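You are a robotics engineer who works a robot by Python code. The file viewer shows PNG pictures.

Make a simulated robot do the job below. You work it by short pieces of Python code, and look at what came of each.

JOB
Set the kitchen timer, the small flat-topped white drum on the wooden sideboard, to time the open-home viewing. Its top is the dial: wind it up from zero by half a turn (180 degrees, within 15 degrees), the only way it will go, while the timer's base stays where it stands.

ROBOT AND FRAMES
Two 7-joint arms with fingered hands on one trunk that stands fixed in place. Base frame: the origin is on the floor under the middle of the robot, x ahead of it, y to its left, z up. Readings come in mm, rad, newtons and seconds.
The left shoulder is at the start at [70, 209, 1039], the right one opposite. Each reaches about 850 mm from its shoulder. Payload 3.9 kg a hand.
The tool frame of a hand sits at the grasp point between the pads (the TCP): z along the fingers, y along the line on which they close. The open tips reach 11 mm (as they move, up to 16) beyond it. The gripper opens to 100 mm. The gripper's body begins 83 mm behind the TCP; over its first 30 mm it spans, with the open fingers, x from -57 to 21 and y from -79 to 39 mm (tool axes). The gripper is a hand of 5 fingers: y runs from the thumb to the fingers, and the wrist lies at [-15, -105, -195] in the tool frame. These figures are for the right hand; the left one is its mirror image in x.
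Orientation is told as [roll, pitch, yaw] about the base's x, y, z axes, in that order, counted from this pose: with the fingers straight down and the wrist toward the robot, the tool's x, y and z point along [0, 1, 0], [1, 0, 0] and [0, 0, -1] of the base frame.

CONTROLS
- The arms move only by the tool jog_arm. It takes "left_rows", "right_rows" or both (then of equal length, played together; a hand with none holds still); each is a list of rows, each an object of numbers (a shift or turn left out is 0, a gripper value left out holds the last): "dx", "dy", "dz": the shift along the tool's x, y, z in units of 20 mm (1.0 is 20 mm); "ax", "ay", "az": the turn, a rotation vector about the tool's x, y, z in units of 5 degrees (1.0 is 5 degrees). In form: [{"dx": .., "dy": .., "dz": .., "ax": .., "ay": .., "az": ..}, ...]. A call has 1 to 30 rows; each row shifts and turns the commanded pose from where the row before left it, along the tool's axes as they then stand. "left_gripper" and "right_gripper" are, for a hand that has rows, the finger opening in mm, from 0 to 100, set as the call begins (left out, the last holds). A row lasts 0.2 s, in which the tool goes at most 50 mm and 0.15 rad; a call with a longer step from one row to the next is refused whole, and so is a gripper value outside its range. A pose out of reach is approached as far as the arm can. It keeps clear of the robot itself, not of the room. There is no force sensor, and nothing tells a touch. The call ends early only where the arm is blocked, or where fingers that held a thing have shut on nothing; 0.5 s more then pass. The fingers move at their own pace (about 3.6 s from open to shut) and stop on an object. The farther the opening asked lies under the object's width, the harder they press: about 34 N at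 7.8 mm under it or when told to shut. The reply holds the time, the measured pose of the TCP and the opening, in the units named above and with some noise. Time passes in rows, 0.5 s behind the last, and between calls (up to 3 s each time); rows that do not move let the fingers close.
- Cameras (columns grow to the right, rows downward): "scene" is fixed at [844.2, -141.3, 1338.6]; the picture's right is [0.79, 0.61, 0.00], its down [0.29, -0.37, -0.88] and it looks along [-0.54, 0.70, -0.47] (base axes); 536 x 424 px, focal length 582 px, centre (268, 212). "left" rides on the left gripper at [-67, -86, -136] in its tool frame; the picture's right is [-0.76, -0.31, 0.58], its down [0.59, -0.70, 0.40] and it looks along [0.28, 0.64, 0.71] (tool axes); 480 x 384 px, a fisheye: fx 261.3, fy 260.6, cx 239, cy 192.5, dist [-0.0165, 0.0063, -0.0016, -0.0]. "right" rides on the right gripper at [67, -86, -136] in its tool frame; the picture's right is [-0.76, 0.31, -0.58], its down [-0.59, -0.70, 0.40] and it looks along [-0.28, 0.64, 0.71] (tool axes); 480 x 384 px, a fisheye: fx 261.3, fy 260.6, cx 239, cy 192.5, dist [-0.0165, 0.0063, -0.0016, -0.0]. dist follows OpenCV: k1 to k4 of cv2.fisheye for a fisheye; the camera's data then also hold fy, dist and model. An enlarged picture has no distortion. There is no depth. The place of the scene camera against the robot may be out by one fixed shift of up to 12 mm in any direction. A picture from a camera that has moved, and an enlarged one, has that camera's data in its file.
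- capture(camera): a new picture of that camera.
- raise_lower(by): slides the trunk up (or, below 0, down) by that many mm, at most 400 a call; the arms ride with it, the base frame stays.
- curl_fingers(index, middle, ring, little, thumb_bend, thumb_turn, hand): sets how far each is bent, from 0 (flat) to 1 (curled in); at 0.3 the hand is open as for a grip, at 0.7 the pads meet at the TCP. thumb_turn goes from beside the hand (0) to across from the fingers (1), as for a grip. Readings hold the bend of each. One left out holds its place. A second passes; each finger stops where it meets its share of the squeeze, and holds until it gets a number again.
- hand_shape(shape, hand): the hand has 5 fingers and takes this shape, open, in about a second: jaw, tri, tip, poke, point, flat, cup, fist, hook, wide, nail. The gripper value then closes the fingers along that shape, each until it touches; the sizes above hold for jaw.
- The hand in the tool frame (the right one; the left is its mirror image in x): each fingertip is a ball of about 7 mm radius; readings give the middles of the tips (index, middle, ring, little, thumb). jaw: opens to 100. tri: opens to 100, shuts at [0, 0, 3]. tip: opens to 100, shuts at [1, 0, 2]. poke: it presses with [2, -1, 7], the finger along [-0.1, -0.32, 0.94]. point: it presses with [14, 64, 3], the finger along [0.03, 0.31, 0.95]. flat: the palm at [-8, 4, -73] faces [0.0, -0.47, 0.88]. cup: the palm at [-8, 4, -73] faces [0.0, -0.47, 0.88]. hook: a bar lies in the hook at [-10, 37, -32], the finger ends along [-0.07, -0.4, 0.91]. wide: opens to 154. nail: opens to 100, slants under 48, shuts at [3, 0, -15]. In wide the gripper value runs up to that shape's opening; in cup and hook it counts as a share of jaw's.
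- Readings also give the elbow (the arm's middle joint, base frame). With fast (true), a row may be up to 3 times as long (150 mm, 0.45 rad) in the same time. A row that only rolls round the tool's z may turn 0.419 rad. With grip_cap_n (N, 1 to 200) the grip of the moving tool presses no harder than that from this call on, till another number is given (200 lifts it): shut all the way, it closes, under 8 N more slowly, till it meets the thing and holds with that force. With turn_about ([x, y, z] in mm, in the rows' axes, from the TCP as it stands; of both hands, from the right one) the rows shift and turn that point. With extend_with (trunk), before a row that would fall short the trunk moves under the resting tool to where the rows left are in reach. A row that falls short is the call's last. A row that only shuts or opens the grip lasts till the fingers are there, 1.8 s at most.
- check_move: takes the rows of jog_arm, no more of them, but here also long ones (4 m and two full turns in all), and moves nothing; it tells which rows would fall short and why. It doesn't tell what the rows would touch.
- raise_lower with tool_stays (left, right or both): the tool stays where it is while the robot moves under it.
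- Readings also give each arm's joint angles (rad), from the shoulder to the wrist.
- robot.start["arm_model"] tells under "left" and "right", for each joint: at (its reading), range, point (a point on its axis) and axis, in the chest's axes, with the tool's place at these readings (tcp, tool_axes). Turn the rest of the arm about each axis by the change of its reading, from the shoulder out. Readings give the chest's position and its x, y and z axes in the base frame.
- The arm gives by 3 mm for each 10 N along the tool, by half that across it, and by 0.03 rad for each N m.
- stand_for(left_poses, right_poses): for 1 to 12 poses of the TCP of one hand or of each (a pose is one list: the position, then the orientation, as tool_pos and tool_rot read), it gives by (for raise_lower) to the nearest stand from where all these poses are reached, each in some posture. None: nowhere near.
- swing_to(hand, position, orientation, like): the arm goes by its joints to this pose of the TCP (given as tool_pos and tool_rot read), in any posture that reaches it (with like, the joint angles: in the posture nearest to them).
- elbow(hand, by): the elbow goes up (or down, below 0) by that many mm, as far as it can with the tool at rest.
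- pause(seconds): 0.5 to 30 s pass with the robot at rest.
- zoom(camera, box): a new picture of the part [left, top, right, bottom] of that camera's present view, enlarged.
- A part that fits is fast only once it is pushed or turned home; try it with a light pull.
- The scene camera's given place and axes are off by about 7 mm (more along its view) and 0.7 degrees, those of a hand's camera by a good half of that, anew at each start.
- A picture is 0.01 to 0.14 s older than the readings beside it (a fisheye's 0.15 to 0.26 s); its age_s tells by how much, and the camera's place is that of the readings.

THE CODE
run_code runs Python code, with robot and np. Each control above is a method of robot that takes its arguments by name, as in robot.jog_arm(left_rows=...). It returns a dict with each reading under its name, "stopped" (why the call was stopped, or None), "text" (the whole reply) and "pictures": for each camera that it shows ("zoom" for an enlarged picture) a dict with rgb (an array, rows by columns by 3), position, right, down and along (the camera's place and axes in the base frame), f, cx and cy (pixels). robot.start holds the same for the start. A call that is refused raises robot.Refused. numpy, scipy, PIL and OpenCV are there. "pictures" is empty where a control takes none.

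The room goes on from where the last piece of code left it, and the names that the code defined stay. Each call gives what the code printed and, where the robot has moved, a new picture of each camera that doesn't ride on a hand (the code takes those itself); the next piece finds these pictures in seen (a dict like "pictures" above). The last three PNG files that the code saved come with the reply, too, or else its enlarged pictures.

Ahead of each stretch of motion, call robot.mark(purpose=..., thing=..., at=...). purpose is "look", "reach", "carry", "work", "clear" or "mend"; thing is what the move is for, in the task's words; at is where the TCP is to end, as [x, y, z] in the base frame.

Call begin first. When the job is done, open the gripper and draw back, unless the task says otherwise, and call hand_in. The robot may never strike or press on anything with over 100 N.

Request:
begin()

```text
The code runs in /workdir/runs/start0.
clock: 0.0
left_tool_pos: [423.2, 537.9, 940.8]
left_tool_rot: [0.001, -0.001, -0.001]
left_opening: 99.7
left_shape: jaw
left_bend: [0.3, 0.3, 0.3, 0.3, 0.3, 0.98]
left_fingertips: [[-6.2, 54.4, -0.4], [10.9, 56.7, 3.8], [28.6, 57.7, -0.6], [43.0, 53.9, -21.3], [0.3, -58.2, 3.0]]
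left_joint angles: [2.564, 0.063, -1.133, 1.808, -2.185, 1.251, 1.073]
left_elbow: [238.5, 253.0, 1274.1]
right_tool_pos: [416.1, 118.7, 991.6]
right_tool_rot: [-0.002, 0.0, 0.708]
right_opening: 100.3
right_shape: jaw
right_bend: [0.3, 0.3, 0.3, 0.3, 0.3, 0.98]
right_fingertips: [[5.3, 55.3, -0.4], [-11.0, 56.5, 4.7], [-28.4, 57.0, -0.3], [-43.0, 52.6, -20.4], [-0.1, -56.9, 3.2]]
right_joint angles: [2.649, 0.26, 1.056, 1.962, 1.859, 0.791, -2.543]
right_elbow: [215.8, -257.9, 1283.6]
trunk travel left (down, up): [-681.0, 159.0]
chest position: [1.3, -0.9, 1039.7]
chest axes: [[1.0, 0.0, 0.0], [0.0, 1.0, 0.0], [0.0, 0.0, 1.0]]
at 0 s; pictures: scene
```

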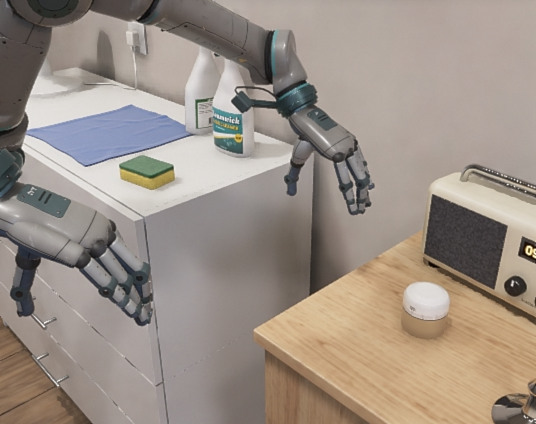

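```python
from PIL import Image
import json
S=robot.start
print(S.keys())
print(S['arm_model'])
def save(p,name,scale=1):
    im=Image.fromarray(np.asarray(p['rgb']).astype(np.uint8))
    if scale!=1: im=im.resize((int(im.width*scale),int(im.height*scale)),Image.LANCZOS)
    im.save(name)
def info(p): print({k:(v if k!='rgb' else np.shape(v)) for k,v in p.items()})
z=robot.zoom(camera='scene',box=[380,265,470,350]); z0=z['pictures']['zoom']; info(z0); save(z0,'z0.png')
l0=robot.capture(camera='left')['pictures']['left']; info(l0); save(l0,'l0.png',2)
r0=robot.capture(camera='right')['pictures']['right']; info(r0); save(r0,'r0.png',2)
s0=S['pictures']['scene']; info(s0)
```

```text
dict_keys(['stopped', 'text', 'clock', 'left_tool_pos', 'left_tool_rot', 'left_opening', 'left_shape', 'left_bend', 'left_fingertips', 'left_joint angles', 'left_elbow', 'right_tool_pos', 'right_tool_rot', 'right_opening', 'right_shape', 'right_bend', 'right_fingertips', 'right_joint angles', 'right_elbow', 'trunk travel left (down, up)', 'chest position', 'chest axes', 'pictures', 'arm_model'])
{'left': {'at': [2.56337, 0.06231, -1.13272, 1.80746, -2.18568, 1.25105, 1.07285], 'range': [[-1.15192, 2.96706], [-0.40143, 2.56563], [-2.56563, 2.56563], [0.03491, 2.51327], [-2.86234, 2.86234], [-2.86234, 2.86234], [-3.00197, 3.00197]], 'point': [[70.0, 139.5, 0.0], [70.0, 208.7, 0.0], [117.1, 214.1, 72.3], [236.8, 253.5, 232.6], [275.0, 354.7, 204.4], [317.9, 552.6, 97.4], [351.0, 552.6, 53.4]], 'axis': [[0.0, -1.0, 0.0], [-0.8374, 0.0, 0.5465], [-0.5455, -0.0622, -0.8358], [-0.7728, 0.4233, 0.4728], [-0.1874, -0.8641, 0.4672], [-0.9087, -0.4134, -0.0586], [-0.602, 0.0, 0.7985]], 'slides': [False, False, False, False, False, False, False], 'tcp': [423.2, 537.6, -97.6], 'tool_axes': [[0.0001, 1.0, 0.0001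], [1.0, -0.0001, 0.0002], [0.0002, 0.0001, -1.0]]}, 'right': {'at': [2.65028, 0.2597, 1.05523, 1.96158, 1.8593, 0.79133, -2.54329], 'range': [[-1.15192, 2.96706], [-0.40143, 2.56563], [-2.56563, 2.56563], [0.03491, 2.51327], [-2.86234, 2.86234], [-2.86234, 2.86234], [-3.00197, 3.00197]], 'point': [[70.0, -139.5, 0.0], [70.0, -208.8, 0.0], [109.4, -231.0, 73.7], [217.4, -257.8, 244.5], [271.1, -161.0, 228.9], [345.7, 39.5, 147.0], [370.9, 61.1, 103.1]], 'axis': [[0.0, -1.0, 0.0], [0.8817, 0.0, -0.4718], [0.456, -0.2568, 0.8521], [-0.7074, 0.4764, 0.5221], [0.3257, 0.8753, -0.3574], [-0.5321, 0.4864, -0.693], [0.4576, 0.3918, -0.7982]], 'slides': [False, False, False, False, False, False, False], 'tcp': [416.0, 119.4, -47.8], 'tool_axes': [[-0.6503, 0.7597, 0.0001], [0.7597, 0.6503, 0.0007], [0.0005, 0.0005, -1.0]]}}
{'position': array([ 844.2, -141.3, 1338.6]), 'right': array([0.79  , 0.6131, 0.    ]), 'down': array([ 0.2879, -0.371 , -0.8829]), 'along': array([-0.5413,  0.6975, -0.4696]), 'f': 2905.5, 'cx': -515.2, 'cy': -264.4, 'age_s': 0.116, 'rgb': (424, 536, 3)}
{'position': array([ 337.5,  471.5, 1075.9]), 'right': array([-0.3063, -0.7569, -0.5773]), 'down': array([-0.703 ,  0.5887, -0.399 ]), 'along': array([ 0.6418,  0.2837, -0.7124]), 'f': 261.3, 'cx': 239.0, 'cy': 192.5, 'fy': 260.6, 'dist': array([-0.0165,  0.0063, -0.0016, -0.    ]), 'model': 'fisheye', 'age_s': 0.195, 'rgb': (384, 480, 3)}
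{'position': array([ 307.2,  114.8, 1127.1]), 'right': array([ 0.7245, -0.3761,  0.5776]), 'down': array([-0.1509, -0.9042, -0.3995]), 'along': array([ 0.6726,  0.2022, -0.7118]), 'f': 261.3, 'cx': 239.0, 'cy': 192.5, 'fy': 260.6, 'dist': array([-0.0165,  0.0063, -0.0016, -0.    ]), 'model': 'fisheye', 'age_s': 0.18, 'rgb': (384, 480, 3)}
{'position': array([ 844.2, -141.3, 1338.6]), 'right': array([0.79  , 0.6131, 0.    ]), 'down': array([ 0.2879, -0.371 , -0.8829]), 'along': array([-0.5413,  0.6975, -0.4696]), 'f': 582.5, 'cx': 268.0, 'cy': 212.0, 'age_s': 0.116, 'rgb': (424, 536, 3)}
at 0 s; pictures: z0.png, l0.png, r0.png
```

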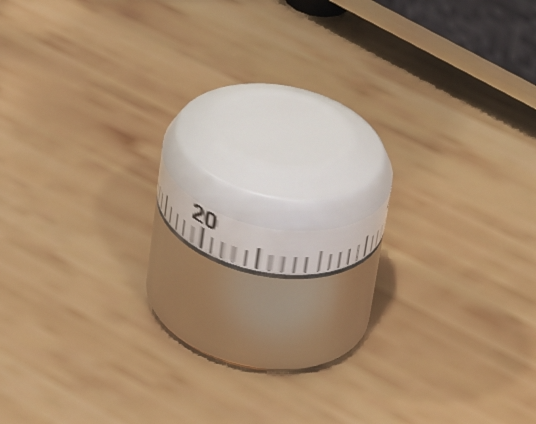

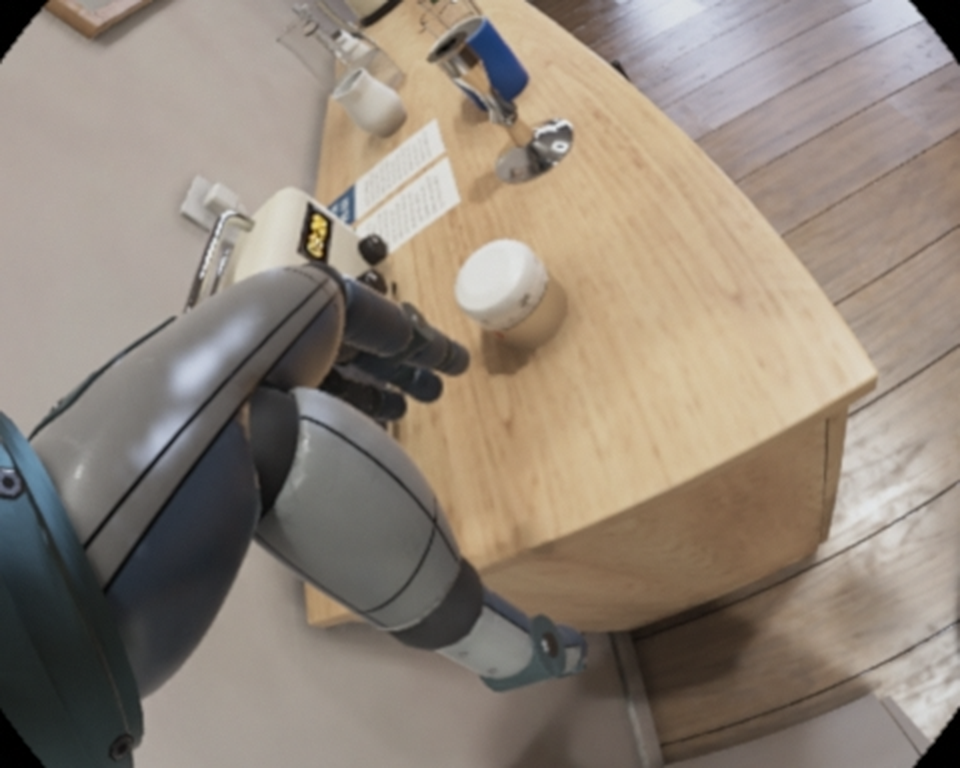

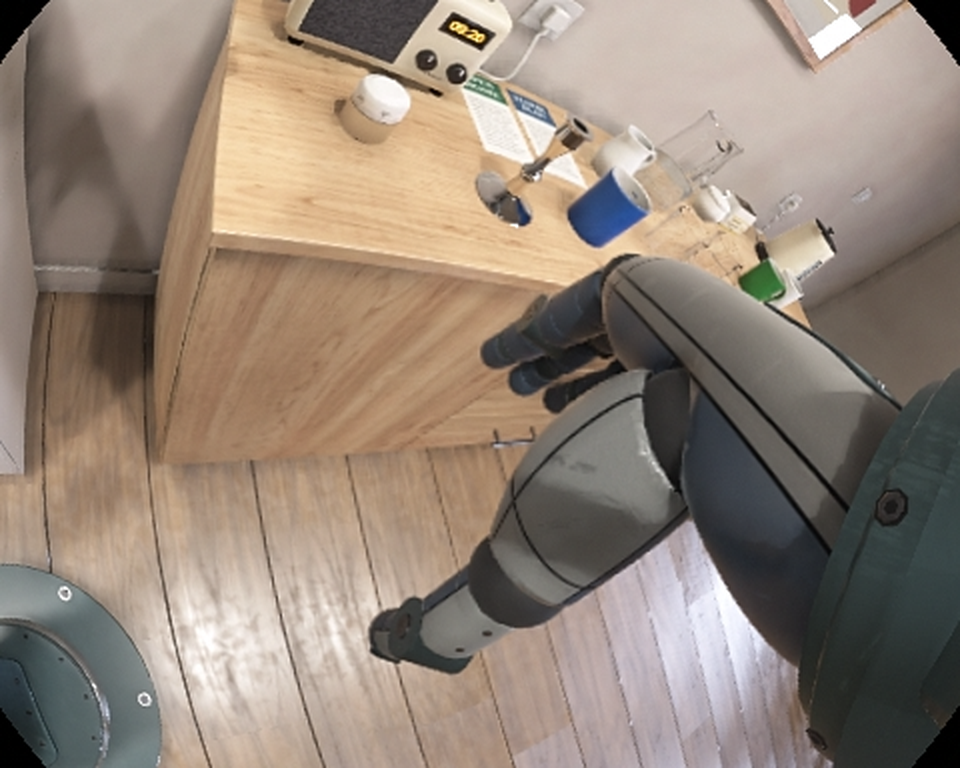

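```python
zl=robot.zoom(camera='left',box=[215,108,300,188])['pictures']['zoom']; info(zl); save(zl,'zl.png',2)
zr=robot.zoom(camera='right',box=[148,20,228,88])['pictures']['zoom']; info(zr); save(zr,'zr.png',2)
save(z0,'z0.png',2)
```

```text
{'position': array([ 337.5,  471.5, 1075.9]), 'right': array([-0.3063, -0.7569, -0.5773]), 'down': array([-0.703 ,  0.5887, -0.399 ]), 'along': array([ 0.6418,  0.2837, -0.7124]), 'f': 1398.5, 'cx': 133.6, 'cy': 492.4, 'age_s': 0.195, 'rgb': (480, 480, 3)}
{'position': array([ 307.2,  114.8, 1127.1]), 'right': array([ 0.7245, -0.3761,  0.5776]), 'down': array([-0.1509, -0.9042, -0.3995]), 'along': array([ 0.6726,  0.2022, -0.7118]), 'f': 1184.1, 'cx': 524.9, 'cy': 983.5, 'age_s': 0.18, 'rgb': (480, 480, 3)}
at 0 s; pictures: zl.png, zr.png, z0.png
```

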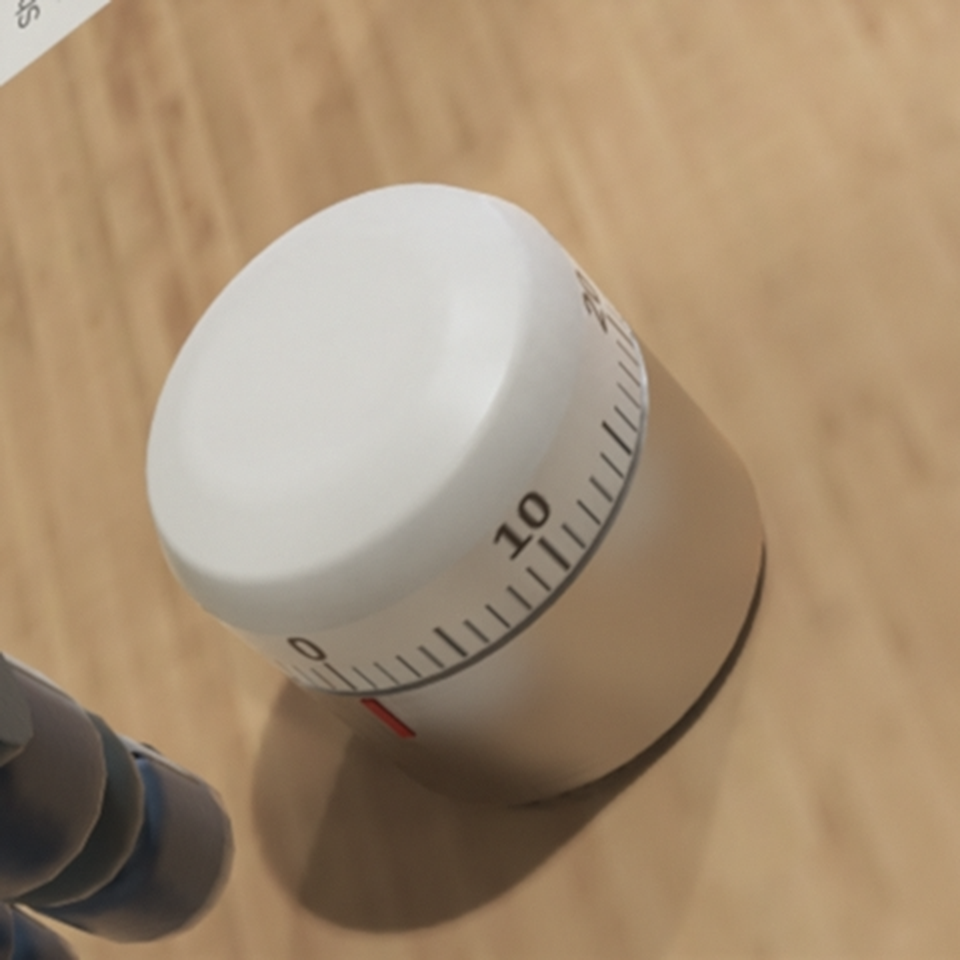

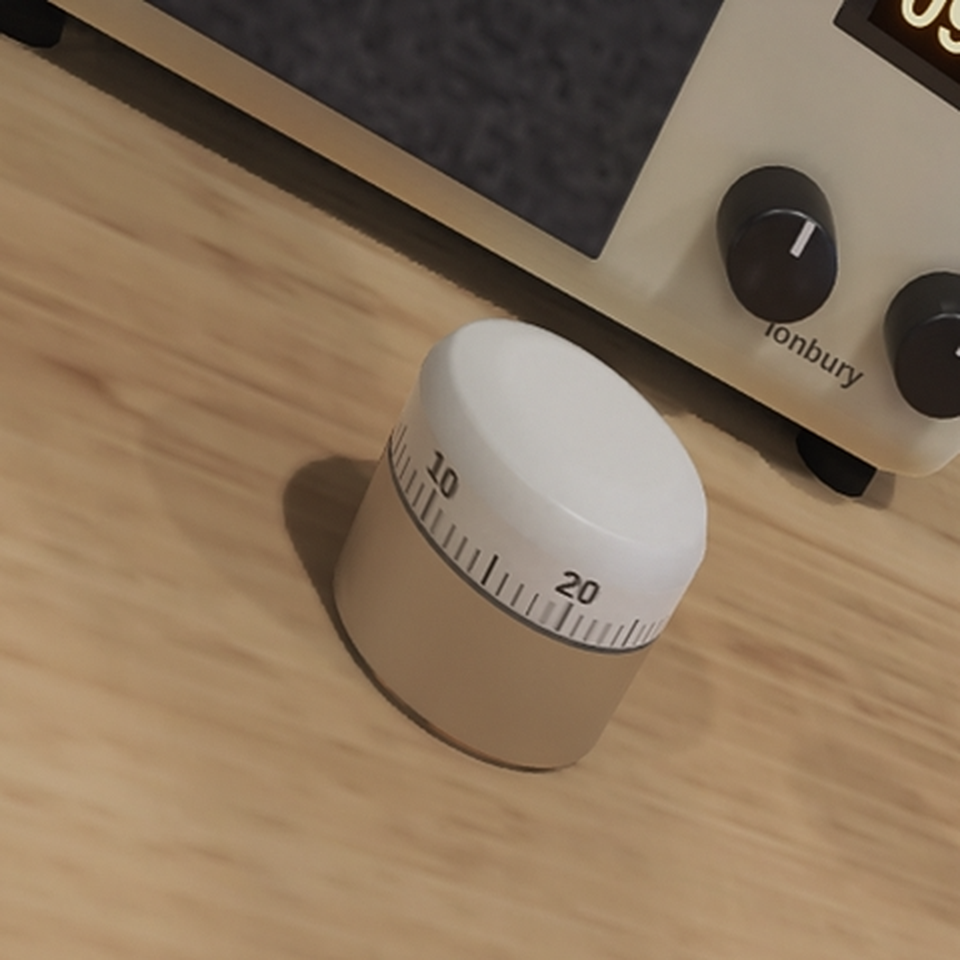

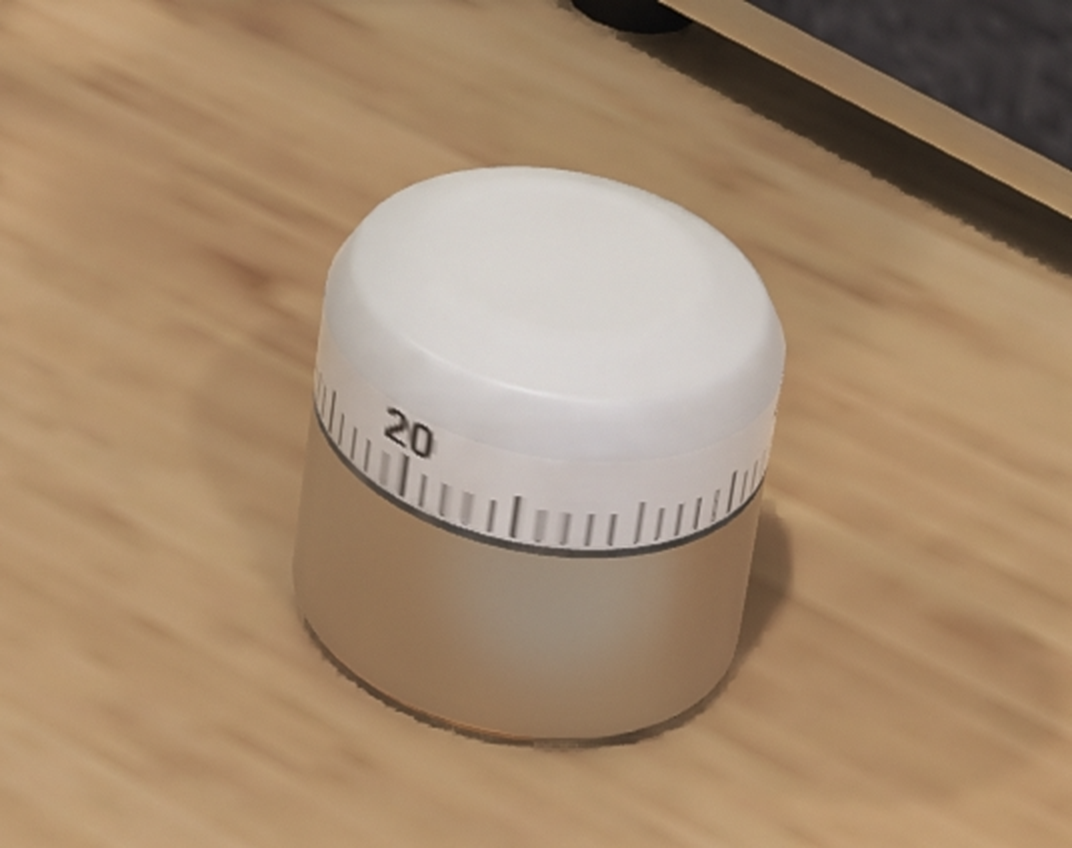

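```python
import cv2
from scipy.optimize import least_squares
from scipy.spatial.transform import Rotation as Rot
def axes(p):
    M=np.array([p['right'],p['down'],p['along']],float)
    u,s,vt=np.linalg.svd(M); return u@vt
def proj(p,X):
    X=np.atleast_2d(X); c=(X-np.array(p['position']))@axes(p).T
    if p.get('model')=='fisheye':
        r=np.hypot(c[:,0],c[:,1]); th=np.arctan2(r,c[:,2]); k=p['dist']
        td=th*(1+k[0]*th**2+k[1]*th**4+k[2]*th**6+k[3]*th**8)
        return np.c_[p['cx']+p['f']*td*c[:,0]/r,p['cy']+p['fy']*td*c[:,1]/r]
    return np.c_[p['cx']+p['f']*c[:,0]/c[:,2],p['cy']+p['f']*c[:,1]/c[:,2]]
def ray(p,uv):
    if p.get('model')=='fisheye':
        x=(uv[0]-p['cx'])/p['f']; y=(uv[1]-p['cy'])/p['fy']; td=np.hypot(x,y); th=td; k=p['dist']
        for i in range(20): th=td/(1+k[0]*th**2+k[1]*th**4+k[2]*th**6+k[3]*th**8)
        d=np.array([np.sin(th)*x/td,np.sin(th)*y/td,np.cos(th)])
    else: d=np.array([(uv[0]-p['cx'])/p['f'],(uv[1]-p['cy'])/p['f'],1])
    d=axes(p).T@d; return np.array(p['position'],float),d/np.linalg.norm(d)
def tri(*obs):
    A=np.zeros((3,3));b=np.zeros(3);rs=[]
    for p,uv in obs:
        o,d=ray(p,uv);P=np.eye(3)-np.outer(d,d);A+=P;b+=P@o;rs.append((o,P))
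    X=np.linalg.solve(A,b); return X.round(1),[round(np.linalg.norm(P@(X-o)),1) for o,P in rs]
def onz(p,uv,z):
    o,d=ray(p,uv); return o+d*(z-o[2])/d[2]
h=lambda *a:np.array(a)/2
print('20 tick',tri((zl,h(626,345)),(zr,h(558,632)),(z0,h(401,495))))
print('15 tick',tri((zl,h(628,453)),(zr,h(483,585)),(z0,h(329,428))))
print('10 tick',tri((zl,h(568,568)),(zr,h(423,520))))
print('top',tri((zl,h(345,385)),(zr,h(575,430)),(z0,h(558,283))))
seam={'l':[(310,688),(350,693),(400,687),(450,671),(500,643),(550,602),(590,552),(620,500),(640,445),(646,395)],
      'r':[(388,450),(397,490),(420,527),(450,563),(490,600),(530,625),(570,643),(610,651),(645,650)],
      's':[(318,420),(345,462),(400,503),(460,531),(520,547),(580,554),(640,551),(700,535),(745,507)]}
bot={'l':[(540,800),(600,778),(660,738),(710,682),(745,620),(763,560)],
     'r':[(336,600),(350,645),(385,690),(430,728),(480,757),(530,768),(570,763)],
     's':[(305,620),(340,665),(400,704),(480,731),(560,740),(640,731),(700,703)]}
cams={'l':zl,'r':zr,'s':z0}
def res(v,keys):
    out=[]
    for k in keys:
        for uv in seam[k]:
            X=onz(cams[k],np.array(uv)/2,v[2]); out.append(np.hypot(X[0]-v[0],X[1]-v[1])-v[3])
        for uv in bot[k]:
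            X=onz(cams[k],np.array(uv)/2,v[4]); out.append(np.hypot(X[0]-v[0],X[1]-v[1])-v[3])
    return out
for keys in ['lr','ls','rs','lrs']:
    r=least_squares(res,[600,500,820,33,790],args=(keys,)); print(keys,r.x.round(1),np.std(r.fun).round(2))
print('corner',tri((l0,h(876,378)),(r0,h(212,234)),(s0,(254,330))))
```

```text
20 tick (array([602.4, 492.4, 834. ]), [np.float64(2.9), np.float64(4.1), np.float64(2.7)])
15 tick (array([587.6, 499.7, 834.2]), [np.float64(3.0), np.float64(4.1), np.float64(2.7)])
10 tick (array([571.9, 509.1, 840.8]), [np.float64(0.2), np.float64(0.2)])
top (array([608. , 522.6, 855. ]), [np.float64(4.1), np.float64(5.1), np.float64(3.4)])
lr [601.4 518.4 838.1  29.8 806.3] 0.57
ls [610.5 521.2 833.   32.6 800.4] 1.05
rs [611.1 528.2 831.1  33.4 798.2] 2.14
lrs [610.1 523.  834.7  34.1 802.2] 2.41
corner (array([418.2, 372.1, 793.9]), [np.float64(2.6), np.float64(3.9), np.float64(3.6)])
at 0 s; pictures: none, as the robot has not moved
```

```python
AM=S['arm_model']['left']
R0=np.array([[0,1,0],[1,0,0],[0,0,-1]],float).T
def Rtool(rpy): return Rot.from_euler('xyz',rpy).as_matrix()@R0
def rpy_of(R): return Rot.from_matrix(R@R0.T).as_euler('xyz')
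Pj=np.array(AM['point']);Aj=np.array(AM['axis']);Aj/=np.linalg.norm(Aj,axis=1)[:,None];q0=np.array(AM['at']);lim=np.array(AM['range'])
def fk(q,chest=np.array([0,0,1039.])):
    R=np.eye(3);t=np.zeros(3);pts=[]
    for i in range(7):
        pts.append(R@Pj[i]+t+chest)
        Ri=Rot.from_rotvec(Aj[i]*(q[i]-q0[i])).as_matrix()
        t=t+R@(Pj[i]-Ri@Pj[i]);R=R@Ri
    return R@np.array(AM['tcp'])+t+chest,R@np.array(AM['tool_axes']).T,np.array(pts)
def ik(p,R,qi,chest=np.array([0,0,1039.]),w=2.):
    def f(q):
        a,b,_=fk(q,chest); return np.r_[a-p,300*Rot.from_matrix(b@R.T).as_rotvec(),w*(q-qi)]
    r=least_squares(f,np.clip(qi,lim[:,0]+.021,lim[:,1]-.021),bounds=(lim[:,0]+.02,lim[:,1]-.02)); return r.x,np.linalg.norm(r.fun[:6])
C=np.array([604,520,848.])
for seq in [range(0,150,10),range(0,-110,-10)]:
    q=q0.copy()
    for y in seq:
        q,e=ik(C,Rtool([0,0,np.radians(y)]),q); print(y,q.round(2),round(e,1),fk(q)[2][3].round())
for y in [-80,-70,-60,-50,90,100,110,120,130]:
    r=robot.stand_for(left_poses=[[*C,0,0,float(np.radians(y))]]); print(y,r['text'])
z=robot.zoom(camera='scene',box=[380,150,536,340])['pictures']['zoom']; zs_radio=z; save(z,'a.png',2)
z=robot.zoom(camera='right',box=[130,0,330,140])['pictures']['zoom']; zr_radio=z; save(z,'b.png',2)
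z=robot.zoom(camera='left',box=[80,0,300,220])['pictures']['zoom']; zl_radio=z; save(z,'c.png',2)
```

```text
0 [ 2.1   0.14 -0.91  1.27 -1.94  1.07  1.42] 0.0 [ 323.  273. 1165.]
10 [ 2.09  0.06 -0.94  1.34 -1.86  0.97  1.59] 0.0 [ 327.  251. 1165.]
20 [ 2.06 -0.02 -0.98  1.39 -1.81  0.89  1.79] 0.0 [ 332.  229. 1160.]
30 [ 2.02 -0.09 -1.03  1.42 -1.81  0.82  2.03] 0.0 [ 338.  207. 1150.]
40 [ 1.95 -0.17 -1.1   1.43 -1.85  0.8   2.31] 0.0 [ 343.  187. 1135.]
50 [ 1.88 -0.23 -1.19  1.42 -1.93  0.82  2.6 ] 0.0 [ 347.  170. 1115.]
60 [ 1.79 -0.27 -1.29  1.38 -2.04  0.88  2.89] 0.0 [ 350.  160. 1093.]
70 [ 1.26 -0.23 -2.01  1.32 -1.75  1.44  2.98] 0.3 [347. 170. 965.]
80 [ 0.97  0.04 -2.53  1.33 -1.57  1.98  2.98] 28.7 [321. 236. 898.]
90 [ 0.99  0.05 -2.55  1.33 -1.72  2.15  2.98] 54.7 [324. 240. 903.]
100 [ 1.03  0.06 -2.55  1.3  -1.91  2.32  2.98] 76.4 [329. 242. 913.]
110 [ 1.08  0.07 -2.55  1.23 -2.14  2.54  2.98] 91.4 [334. 246. 925.]
120 [ 1.15  0.09 -2.55  1.07 -2.47  2.84  2.98] 95.0 [340. 253. 945.]
130 [ 1.12  0.09 -2.55  1.13 -2.51  2.84  2.98] 101.5 [337. 252. 936.]
140 [ 1.09  0.08 -2.54  1.19 -2.55  2.84  2.98] 124.9 [335. 249. 929.]
0 [ 2.1   0.14 -0.91  1.27 -1.94  1.07  1.42] 0.0 [ 323.  273. 1165.]
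-10 [ 2.09  0.22 -0.88  1.18 -2.04  1.19  1.28] 0.0 [ 319.  294. 1159.]
-20 [ 2.06  0.3  -0.85  1.06 -2.14  1.32  1.14] 0.0 [ 316.  314. 1149.]
-30 [ 2.02  0.37 -0.82  0.92 -2.25  1.47  1.02] 0.0 [ 314.  333. 1133.]
-40 [ 1.94  0.45 -0.79  0.72 -2.36  1.63  0.9 ] 0.0 [ 311.  352. 1109.]
-50 [ 1.78  0.55 -0.77  0.41 -2.43  1.85  0.81] 0.1 [ 303.  378. 1068.]
-60 [ 1.68  0.62 -0.78  0.19 -2.46  2.    0.69] 11.7 [ 293.  394. 1041.]
-70 [ 1.67  0.61 -0.82  0.19 -2.5   2.12  0.48] 25.6 [ 295.  392. 1042.]
-80 [ 1.67  0.59 -0.89  0.19 -2.54  2.23  0.27] 38.5 [ 297.  388. 1042.]
-90 [ 1.66  0.57 -0.98  0.19 -2.58  2.35  0.05] 50.2 [ 300.  385. 1043.]
-100 [ 1.65  0.54 -1.09  0.19 -2.62  2.47 -0.19] 60.3 [ 304.  380. 1044.]
-80 by: None
-70 by: None
-60 by: None
-50 by: None
90 by: 0.0
100 by: 0.0
110 by: 0.0
120 by: None
130 by: None
at 0 s; pictures: scene, a.png, b.png, c.png
```

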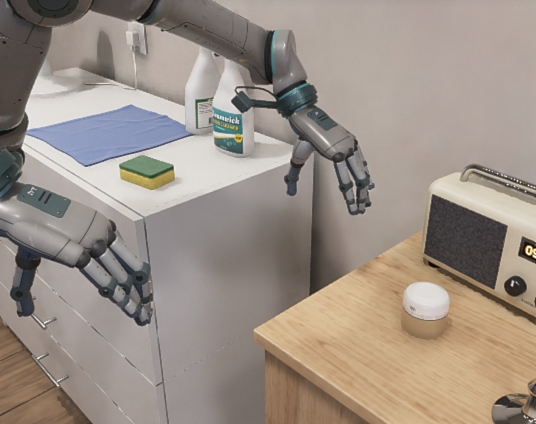

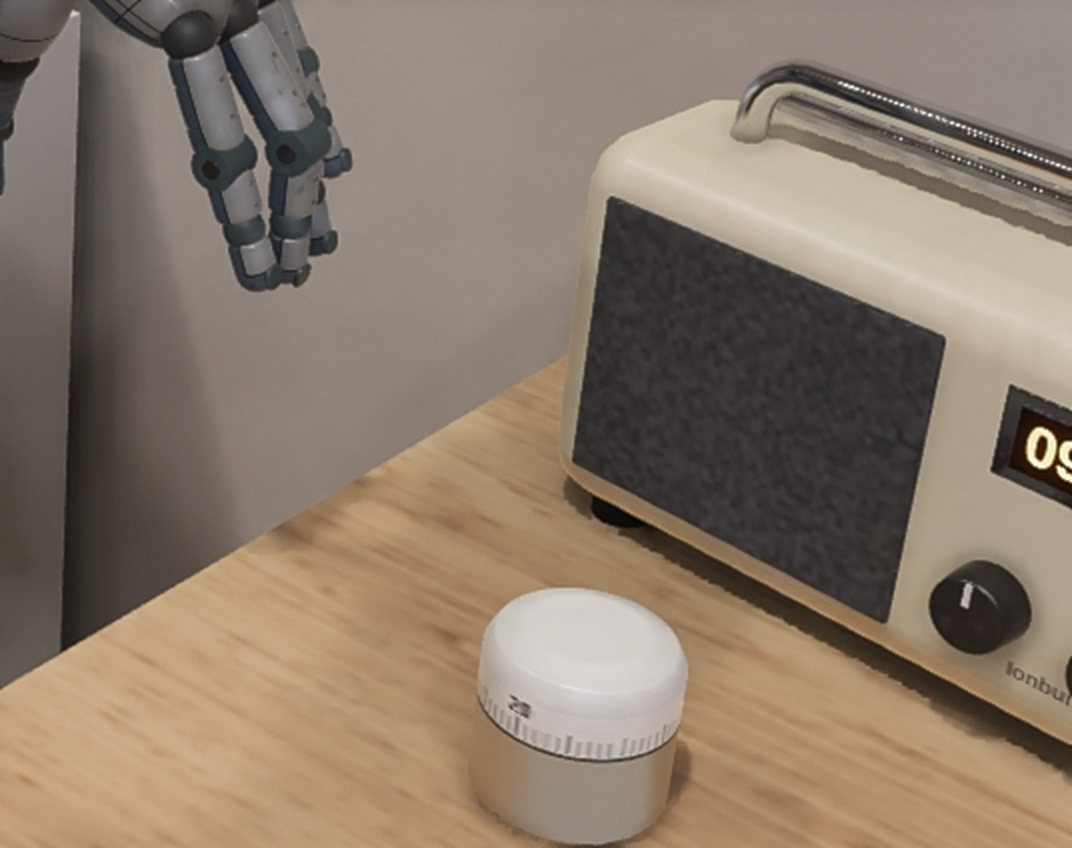

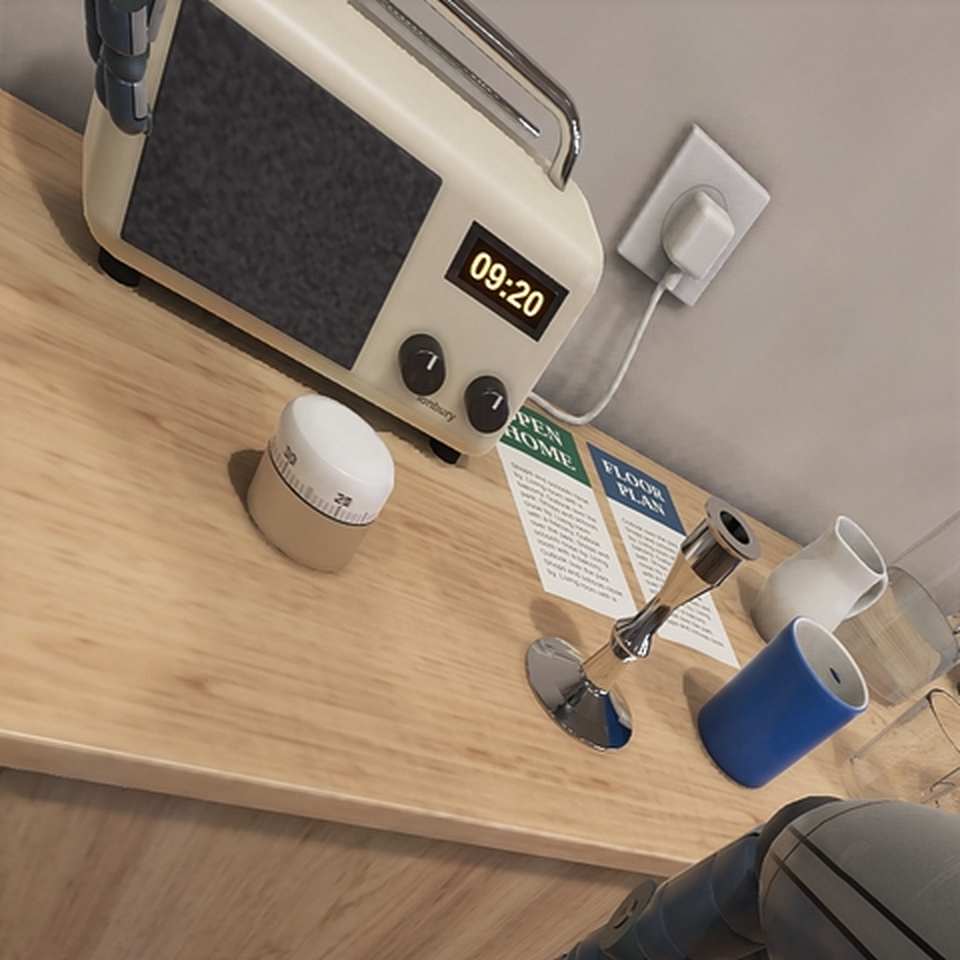

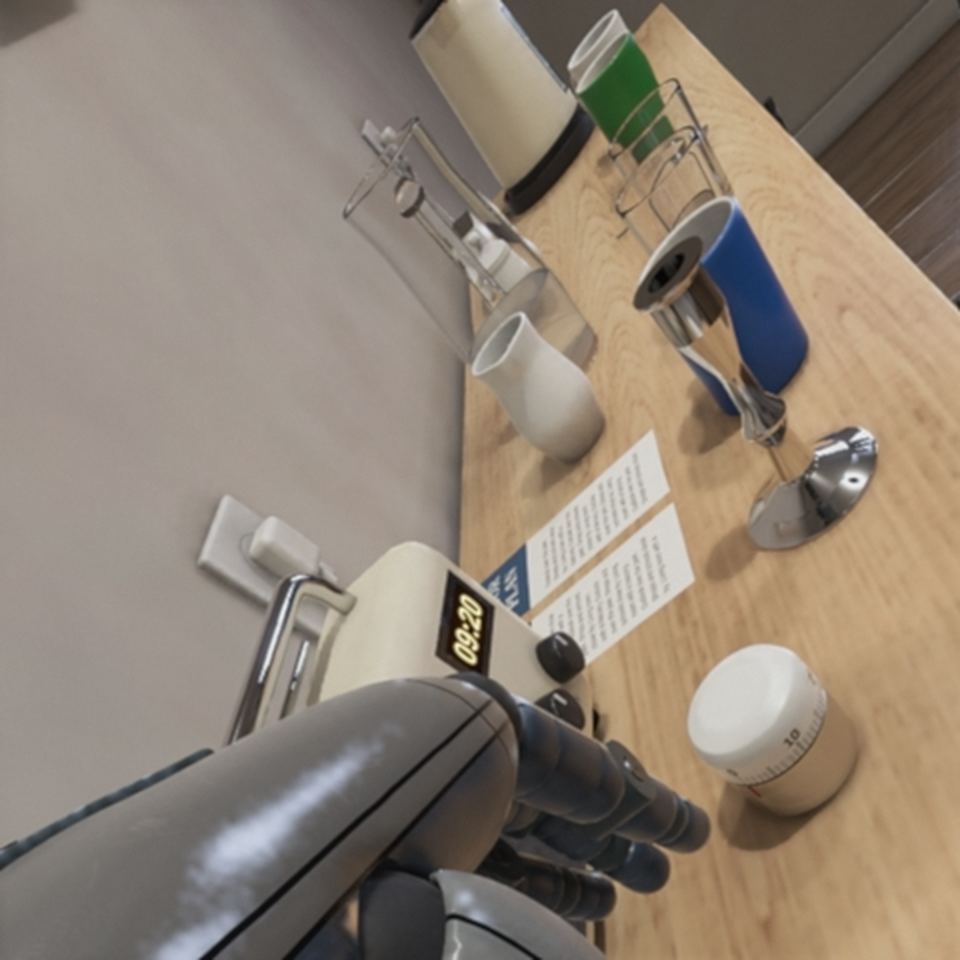

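```python
print('grille LL',tri((zs_radio,h(572,463)),(zr_radio,h(121,238))))
print('grille LR',tri((zs_radio,h(886,623)),(zr_radio,h(350,371))))
print('grille UR',tri((zs_radio,h(945,338)),(zr_radio,h(442,180))))
print('knob1',tri((zs_radio,h(966,595)),(zr_radio,h(433,360)),(zl_radio,h(560,704))))
print('knob2',tri((zr_radio,h(498,400)),(zl_radio,h(560,647))))
print('candle top',tri((zr_radio,h(734,528)),(zl_radio,h(668,272))))
print('leaflet',tri((zr_radio,h(545,591)),(zl_radio,h(694,580))))
print('leaflet2',tri((zr_radio,h(739,668)),(zl_radio,h(653,430))))
print('socket',tri((zr_radio,h(694,123)),(zl_radio,h(198,565))),tri((zr_radio,h(771,198)),(zl_radio,h(226,495))))
def rows_for(poses,p,R):
    rows=[]
    for pn,Rn in poses:
        d=R.T@(pn-p)/20; a=np.degrees(Rot.from_matrix(R.T@Rn).as_rotvec())/5
        rows.append(dict(zip(['dx','dy','dz','ax','ay','az'],[float(v) for v in np.r_[d,a]]))); p,R=pn,Rn
    return rows
Ry=lambda y:Rtool([0,0,np.radians(y)])
p_start=np.array(S['left_tool_pos'])
for Cc in [np.array([601,518,850.]),np.array([609,523,850.])]:
    poses=[(Cc+[0,0,60],Ry(56))]+[(Cc,Ry(y)) for y in [56,60,63,56,40,20,0,-20,-30,-34,-37,-40,-43,-46]]
    print(robot.check_move(left_rows=rows_for(poses,p_start,Ry(0)))['text'])
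print(robot.stand_for(right_poses=[[600,515,818,0,-0.9,0.93]])['text'])
```

```text
grille LL (array([543.8, 670.9, 823.5]), [np.float64(2.7), np.float64(2.7)])
grille LR (array([671.6, 639.5, 822.7]), [np.float64(1.1), np.float64(1.1)])
grille UR (array([670.5, 638.4, 933.1]), [np.float64(0.7), np.float64(0.7)])
knob1 (array([698.3, 608.8, 862.1]), [np.float64(1.8), np.float64(3.4), np.float64(2.9)])
knob2 (array([735.5, 592.5, 866.2]), [np.float64(1.1), np.float64(1.1)])
candle top (array([771.7, 429.2, 942.8]), [np.float64(0.9), np.float64(0.9)])
leaflet (array([788.4, 517.3, 805.5]), [np.float64(1.0), np.float64(1.0)])
leaflet2 (array([991.5, 482.7, 806.5]), [np.float64(1.2), np.float64(1.2)])
socket (array([898.7, 755.1, 992.6]), [np.float64(0.2), np.float64(0.2)]) (array([977.9, 736.6, 992.8]), [np.float64(0.8), np.float64(0.8)])
every row is in reach
left fingertips at the last pose, as now bent (base frame): [[635.0, 474.0, 851.0], [648.0, 484.0, 847.0], [661.0, 495.0, 851.0], [669.0, 509.0, 872.0], [561.0, 559.0, 848.0]]
every row is in reach
left fingertips at the last pose, as now bent (base frame): [[643.0, 479.0, 851.0], [656.0, 489.0, 847.0], [669.0, 500.0, 851.0], [677.0, 514.0, 872.0], [569.0, 564.0, 848.0]]
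by: None
at 0 s; pictures: scene
```

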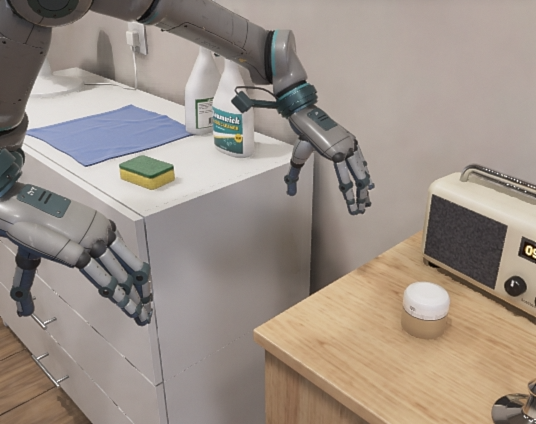

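```python
cmd_p=np.array([423.2,537.7,941.0]); cmd_R=Ry(0)
log=[]
def go(poses,**kw):
    global cmd_p,cmd_R,last
    r=robot.jog_arm(left_rows=rows_for(poses,cmd_p,cmd_R),**kw)
    cmd_p,cmd_R=poses[-1]; last=r; log.append(r); show(r); return r
def show(r):
    print('stopped',r['stopped'],'t',r['clock'])
    print(' pos',r['left_tool_pos'],'rot',np.degrees(r['left_tool_rot']).round(2),'open',r['left_opening'],'bend',r['left_bend'])
    print(' tips',np.array(r['left_fingertips']).tolist(),'\n q',r['left_joint angles'],'chest',r['chest position'])
ss=lambda t:t*t*(3-2*t)
H=np.array([603,519,900.])
robot.mark(purpose='reach',thing="kitchen timer's dial",at=[603,519,852])
r=robot.hand_shape(shape='tri',hand='left'); show(r)
p0=cmd_p.copy(); N=11
poses=[]
for i in range(1,N+1):
    s=ss(i/N); p=p0+(H-p0)*s; p[2]=p0[2]+(H[2]-p0[2])*ss(i/N)**2
    poses.append((p,Ry(56*s)))
r=go(poses,left_gripper=90)
print(r['pictures'].keys())
l1=robot.capture(camera='left')['pictures']['left']; info(l1); save(l1,'l1.png',2)
zs1=robot.zoom(camera='scene',box=[360,220,500,345])['pictures']['zoom']; save(zs1,'zs1.png',2)
```

```text
stopped None t 0.9
 pos [423.1, 537.9, 940.7] rot [ 0.06 -0.06 -0.06] open 99.7 bend [0.31, 0.3, 0.9, 0.91, 0.29, 0.98]
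 tips [[-9.0, 54.9, 0.1], [8.4, 56.7, 3.7], [24.3, -14.4, -34.2], [35.0, -13.0, -41.2], [0.3, -58.2, 3.0]] 
 q [2.564, 0.063, -1.133, 1.808, -2.185, 1.251, 1.073] chest [1.3, -0.9, 1039.7]
stopped None t 4.7
 pos [602.7, 518.9, 902.3] rot [ 0.17  0.06 55.69] open 81.6 bend [0.36, 0.34, 0.94, 0.96, 0.35, 0.98]
 tips [[-9.1, 51.5, 1.6], [8.7, 51.8, 4.5], [24.0, -15.6, -40.8], [32.4, -16.2, -49.3], [0.5, -52.8, 2.3]] 
 q [1.323, -0.201, -2.065, 1.391, -1.63, 1.55, 2.597] chest [1.3, -0.9, 1039.2]
dict_keys([])
{'position': array([ 608.6,  410. , 1035.3]), 'right': array([ 0.4519, -0.6794, -0.5781]), 'down': array([-0.8829, -0.2476, -0.3991]), 'along': array([ 0.1281,  0.6908, -0.7116]), 'f': 261.3, 'cx': 239.0, 'cy': 192.5, 'fy': 260.6, 'dist': array([-0.0165,  0.0063, -0.0016, -0.    ]), 'model': 'fisheye', 'age_s': 0.165, 'rgb': (384, 480, 3)}
at 6 s; pictures: scene, l1.png, zs1.png
```

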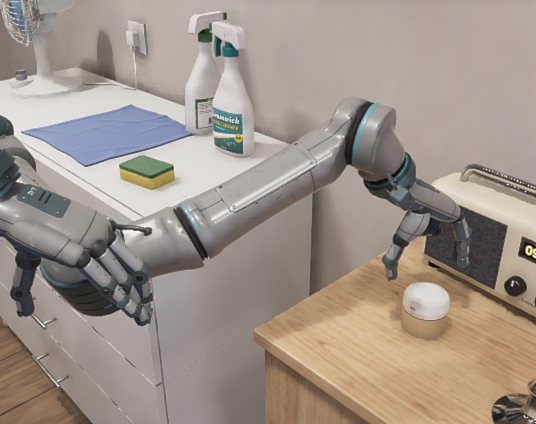

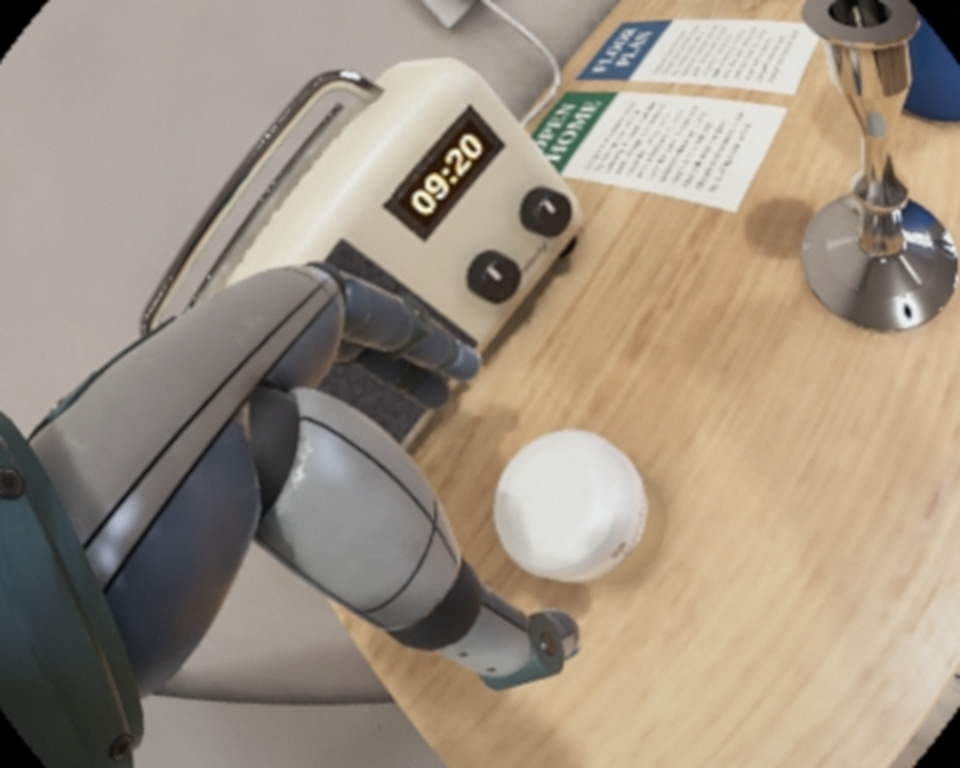

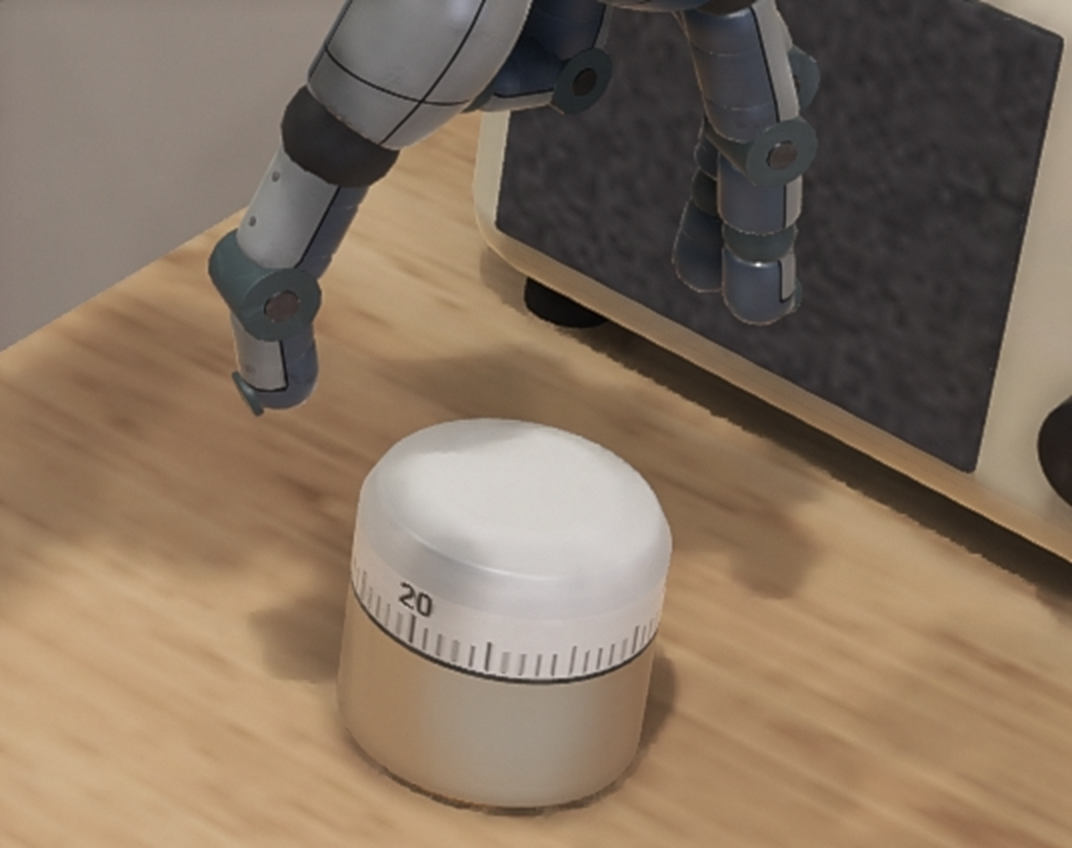

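```python
r=robot.zoom(camera='left',box=[205,165,345,345]); zl1=r['pictures']['zoom']; print(r['text']); info(zl1); save(zl1,'a.png',2)
r1=r
zl1b=robot.zoom(camera='left',box=[170,0,420,190])['pictures']['zoom']; save(zl1b,'b.png',2)
zr1=robot.zoom(camera='right',box=[140,0,240,90])['pictures']['zoom']; save(zr1,'c.png',2)
print(last['text'])
```

```text
2.22 times; it has an f, cx and cy of its own
{'position': array([ 609.4,  410.3, 1036. ]), 'right': array([ 0.4569, -0.6752, -0.5791]), 'down': array([-0.8812, -0.2547, -0.3983]), 'along': array([ 0.1215,  0.6922, -0.7114]), 'f': 578.9, 'cx': 139.1, 'cy': 65.1, 'age_s': 0.17, 'rgb': (480, 480, 3)}
clock: 4.7
left_tool_pos: [602.7, 518.9, 902.3]
left_tool_rot: [0.003, 0.001, 0.972]
left_opening: 81.6
left_shape: tri
left_bend: [0.36, 0.34, 0.94, 0.96, 0.35, 0.98]
left_fingertips: [[-9.1, 51.5, 1.6], [8.7, 51.8, 4.5], [24.0, -15.6, -40.8], [32.4, -16.2, -49.3], [0.5, -52.8, 2.3]]
left_joint angles: [1.323, -0.201, -2.065, 1.391, -1.63, 1.55, 2.597]
left_elbow: [351.2, 178.0, 981.4]
right_tool_pos: [416.1, 118.7, 991.6]
right_tool_rot: [-0.002, 0.0, 0.708]
right_opening: 100.3
right_shape: jaw
right_bend: [0.3, 0.3, 0.3, 0.3, 0.3, 0.98]
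right_fingertips: [[5.3, 55.3, -0.4], [-11.0, 56.5, 4.7], [-28.4, 57.0, -0.3], [-43.0, 52.6, -20.4], [-0.1, -56.9, 3.2]]
right_joint angles: [2.651, 0.26, 1.056, 1.96, 1.861, 0.792, -2.545]
right_elbow: [217.5, -258.1, 1282.0]
left joints allow a turn about the tool's z of: [1.745, -0.349]
trunk travel left (down, up): [-681.0, 159.0]
chest position: [1.3, -0.9, 1039.2]
chest axes: [[1.0, 0.0, 0.0], [0.0, 1.0, -0.0001], [0.0, 0.0001, 1.0]]
at 9 s; pictures: a.png, b.png, c.png
```

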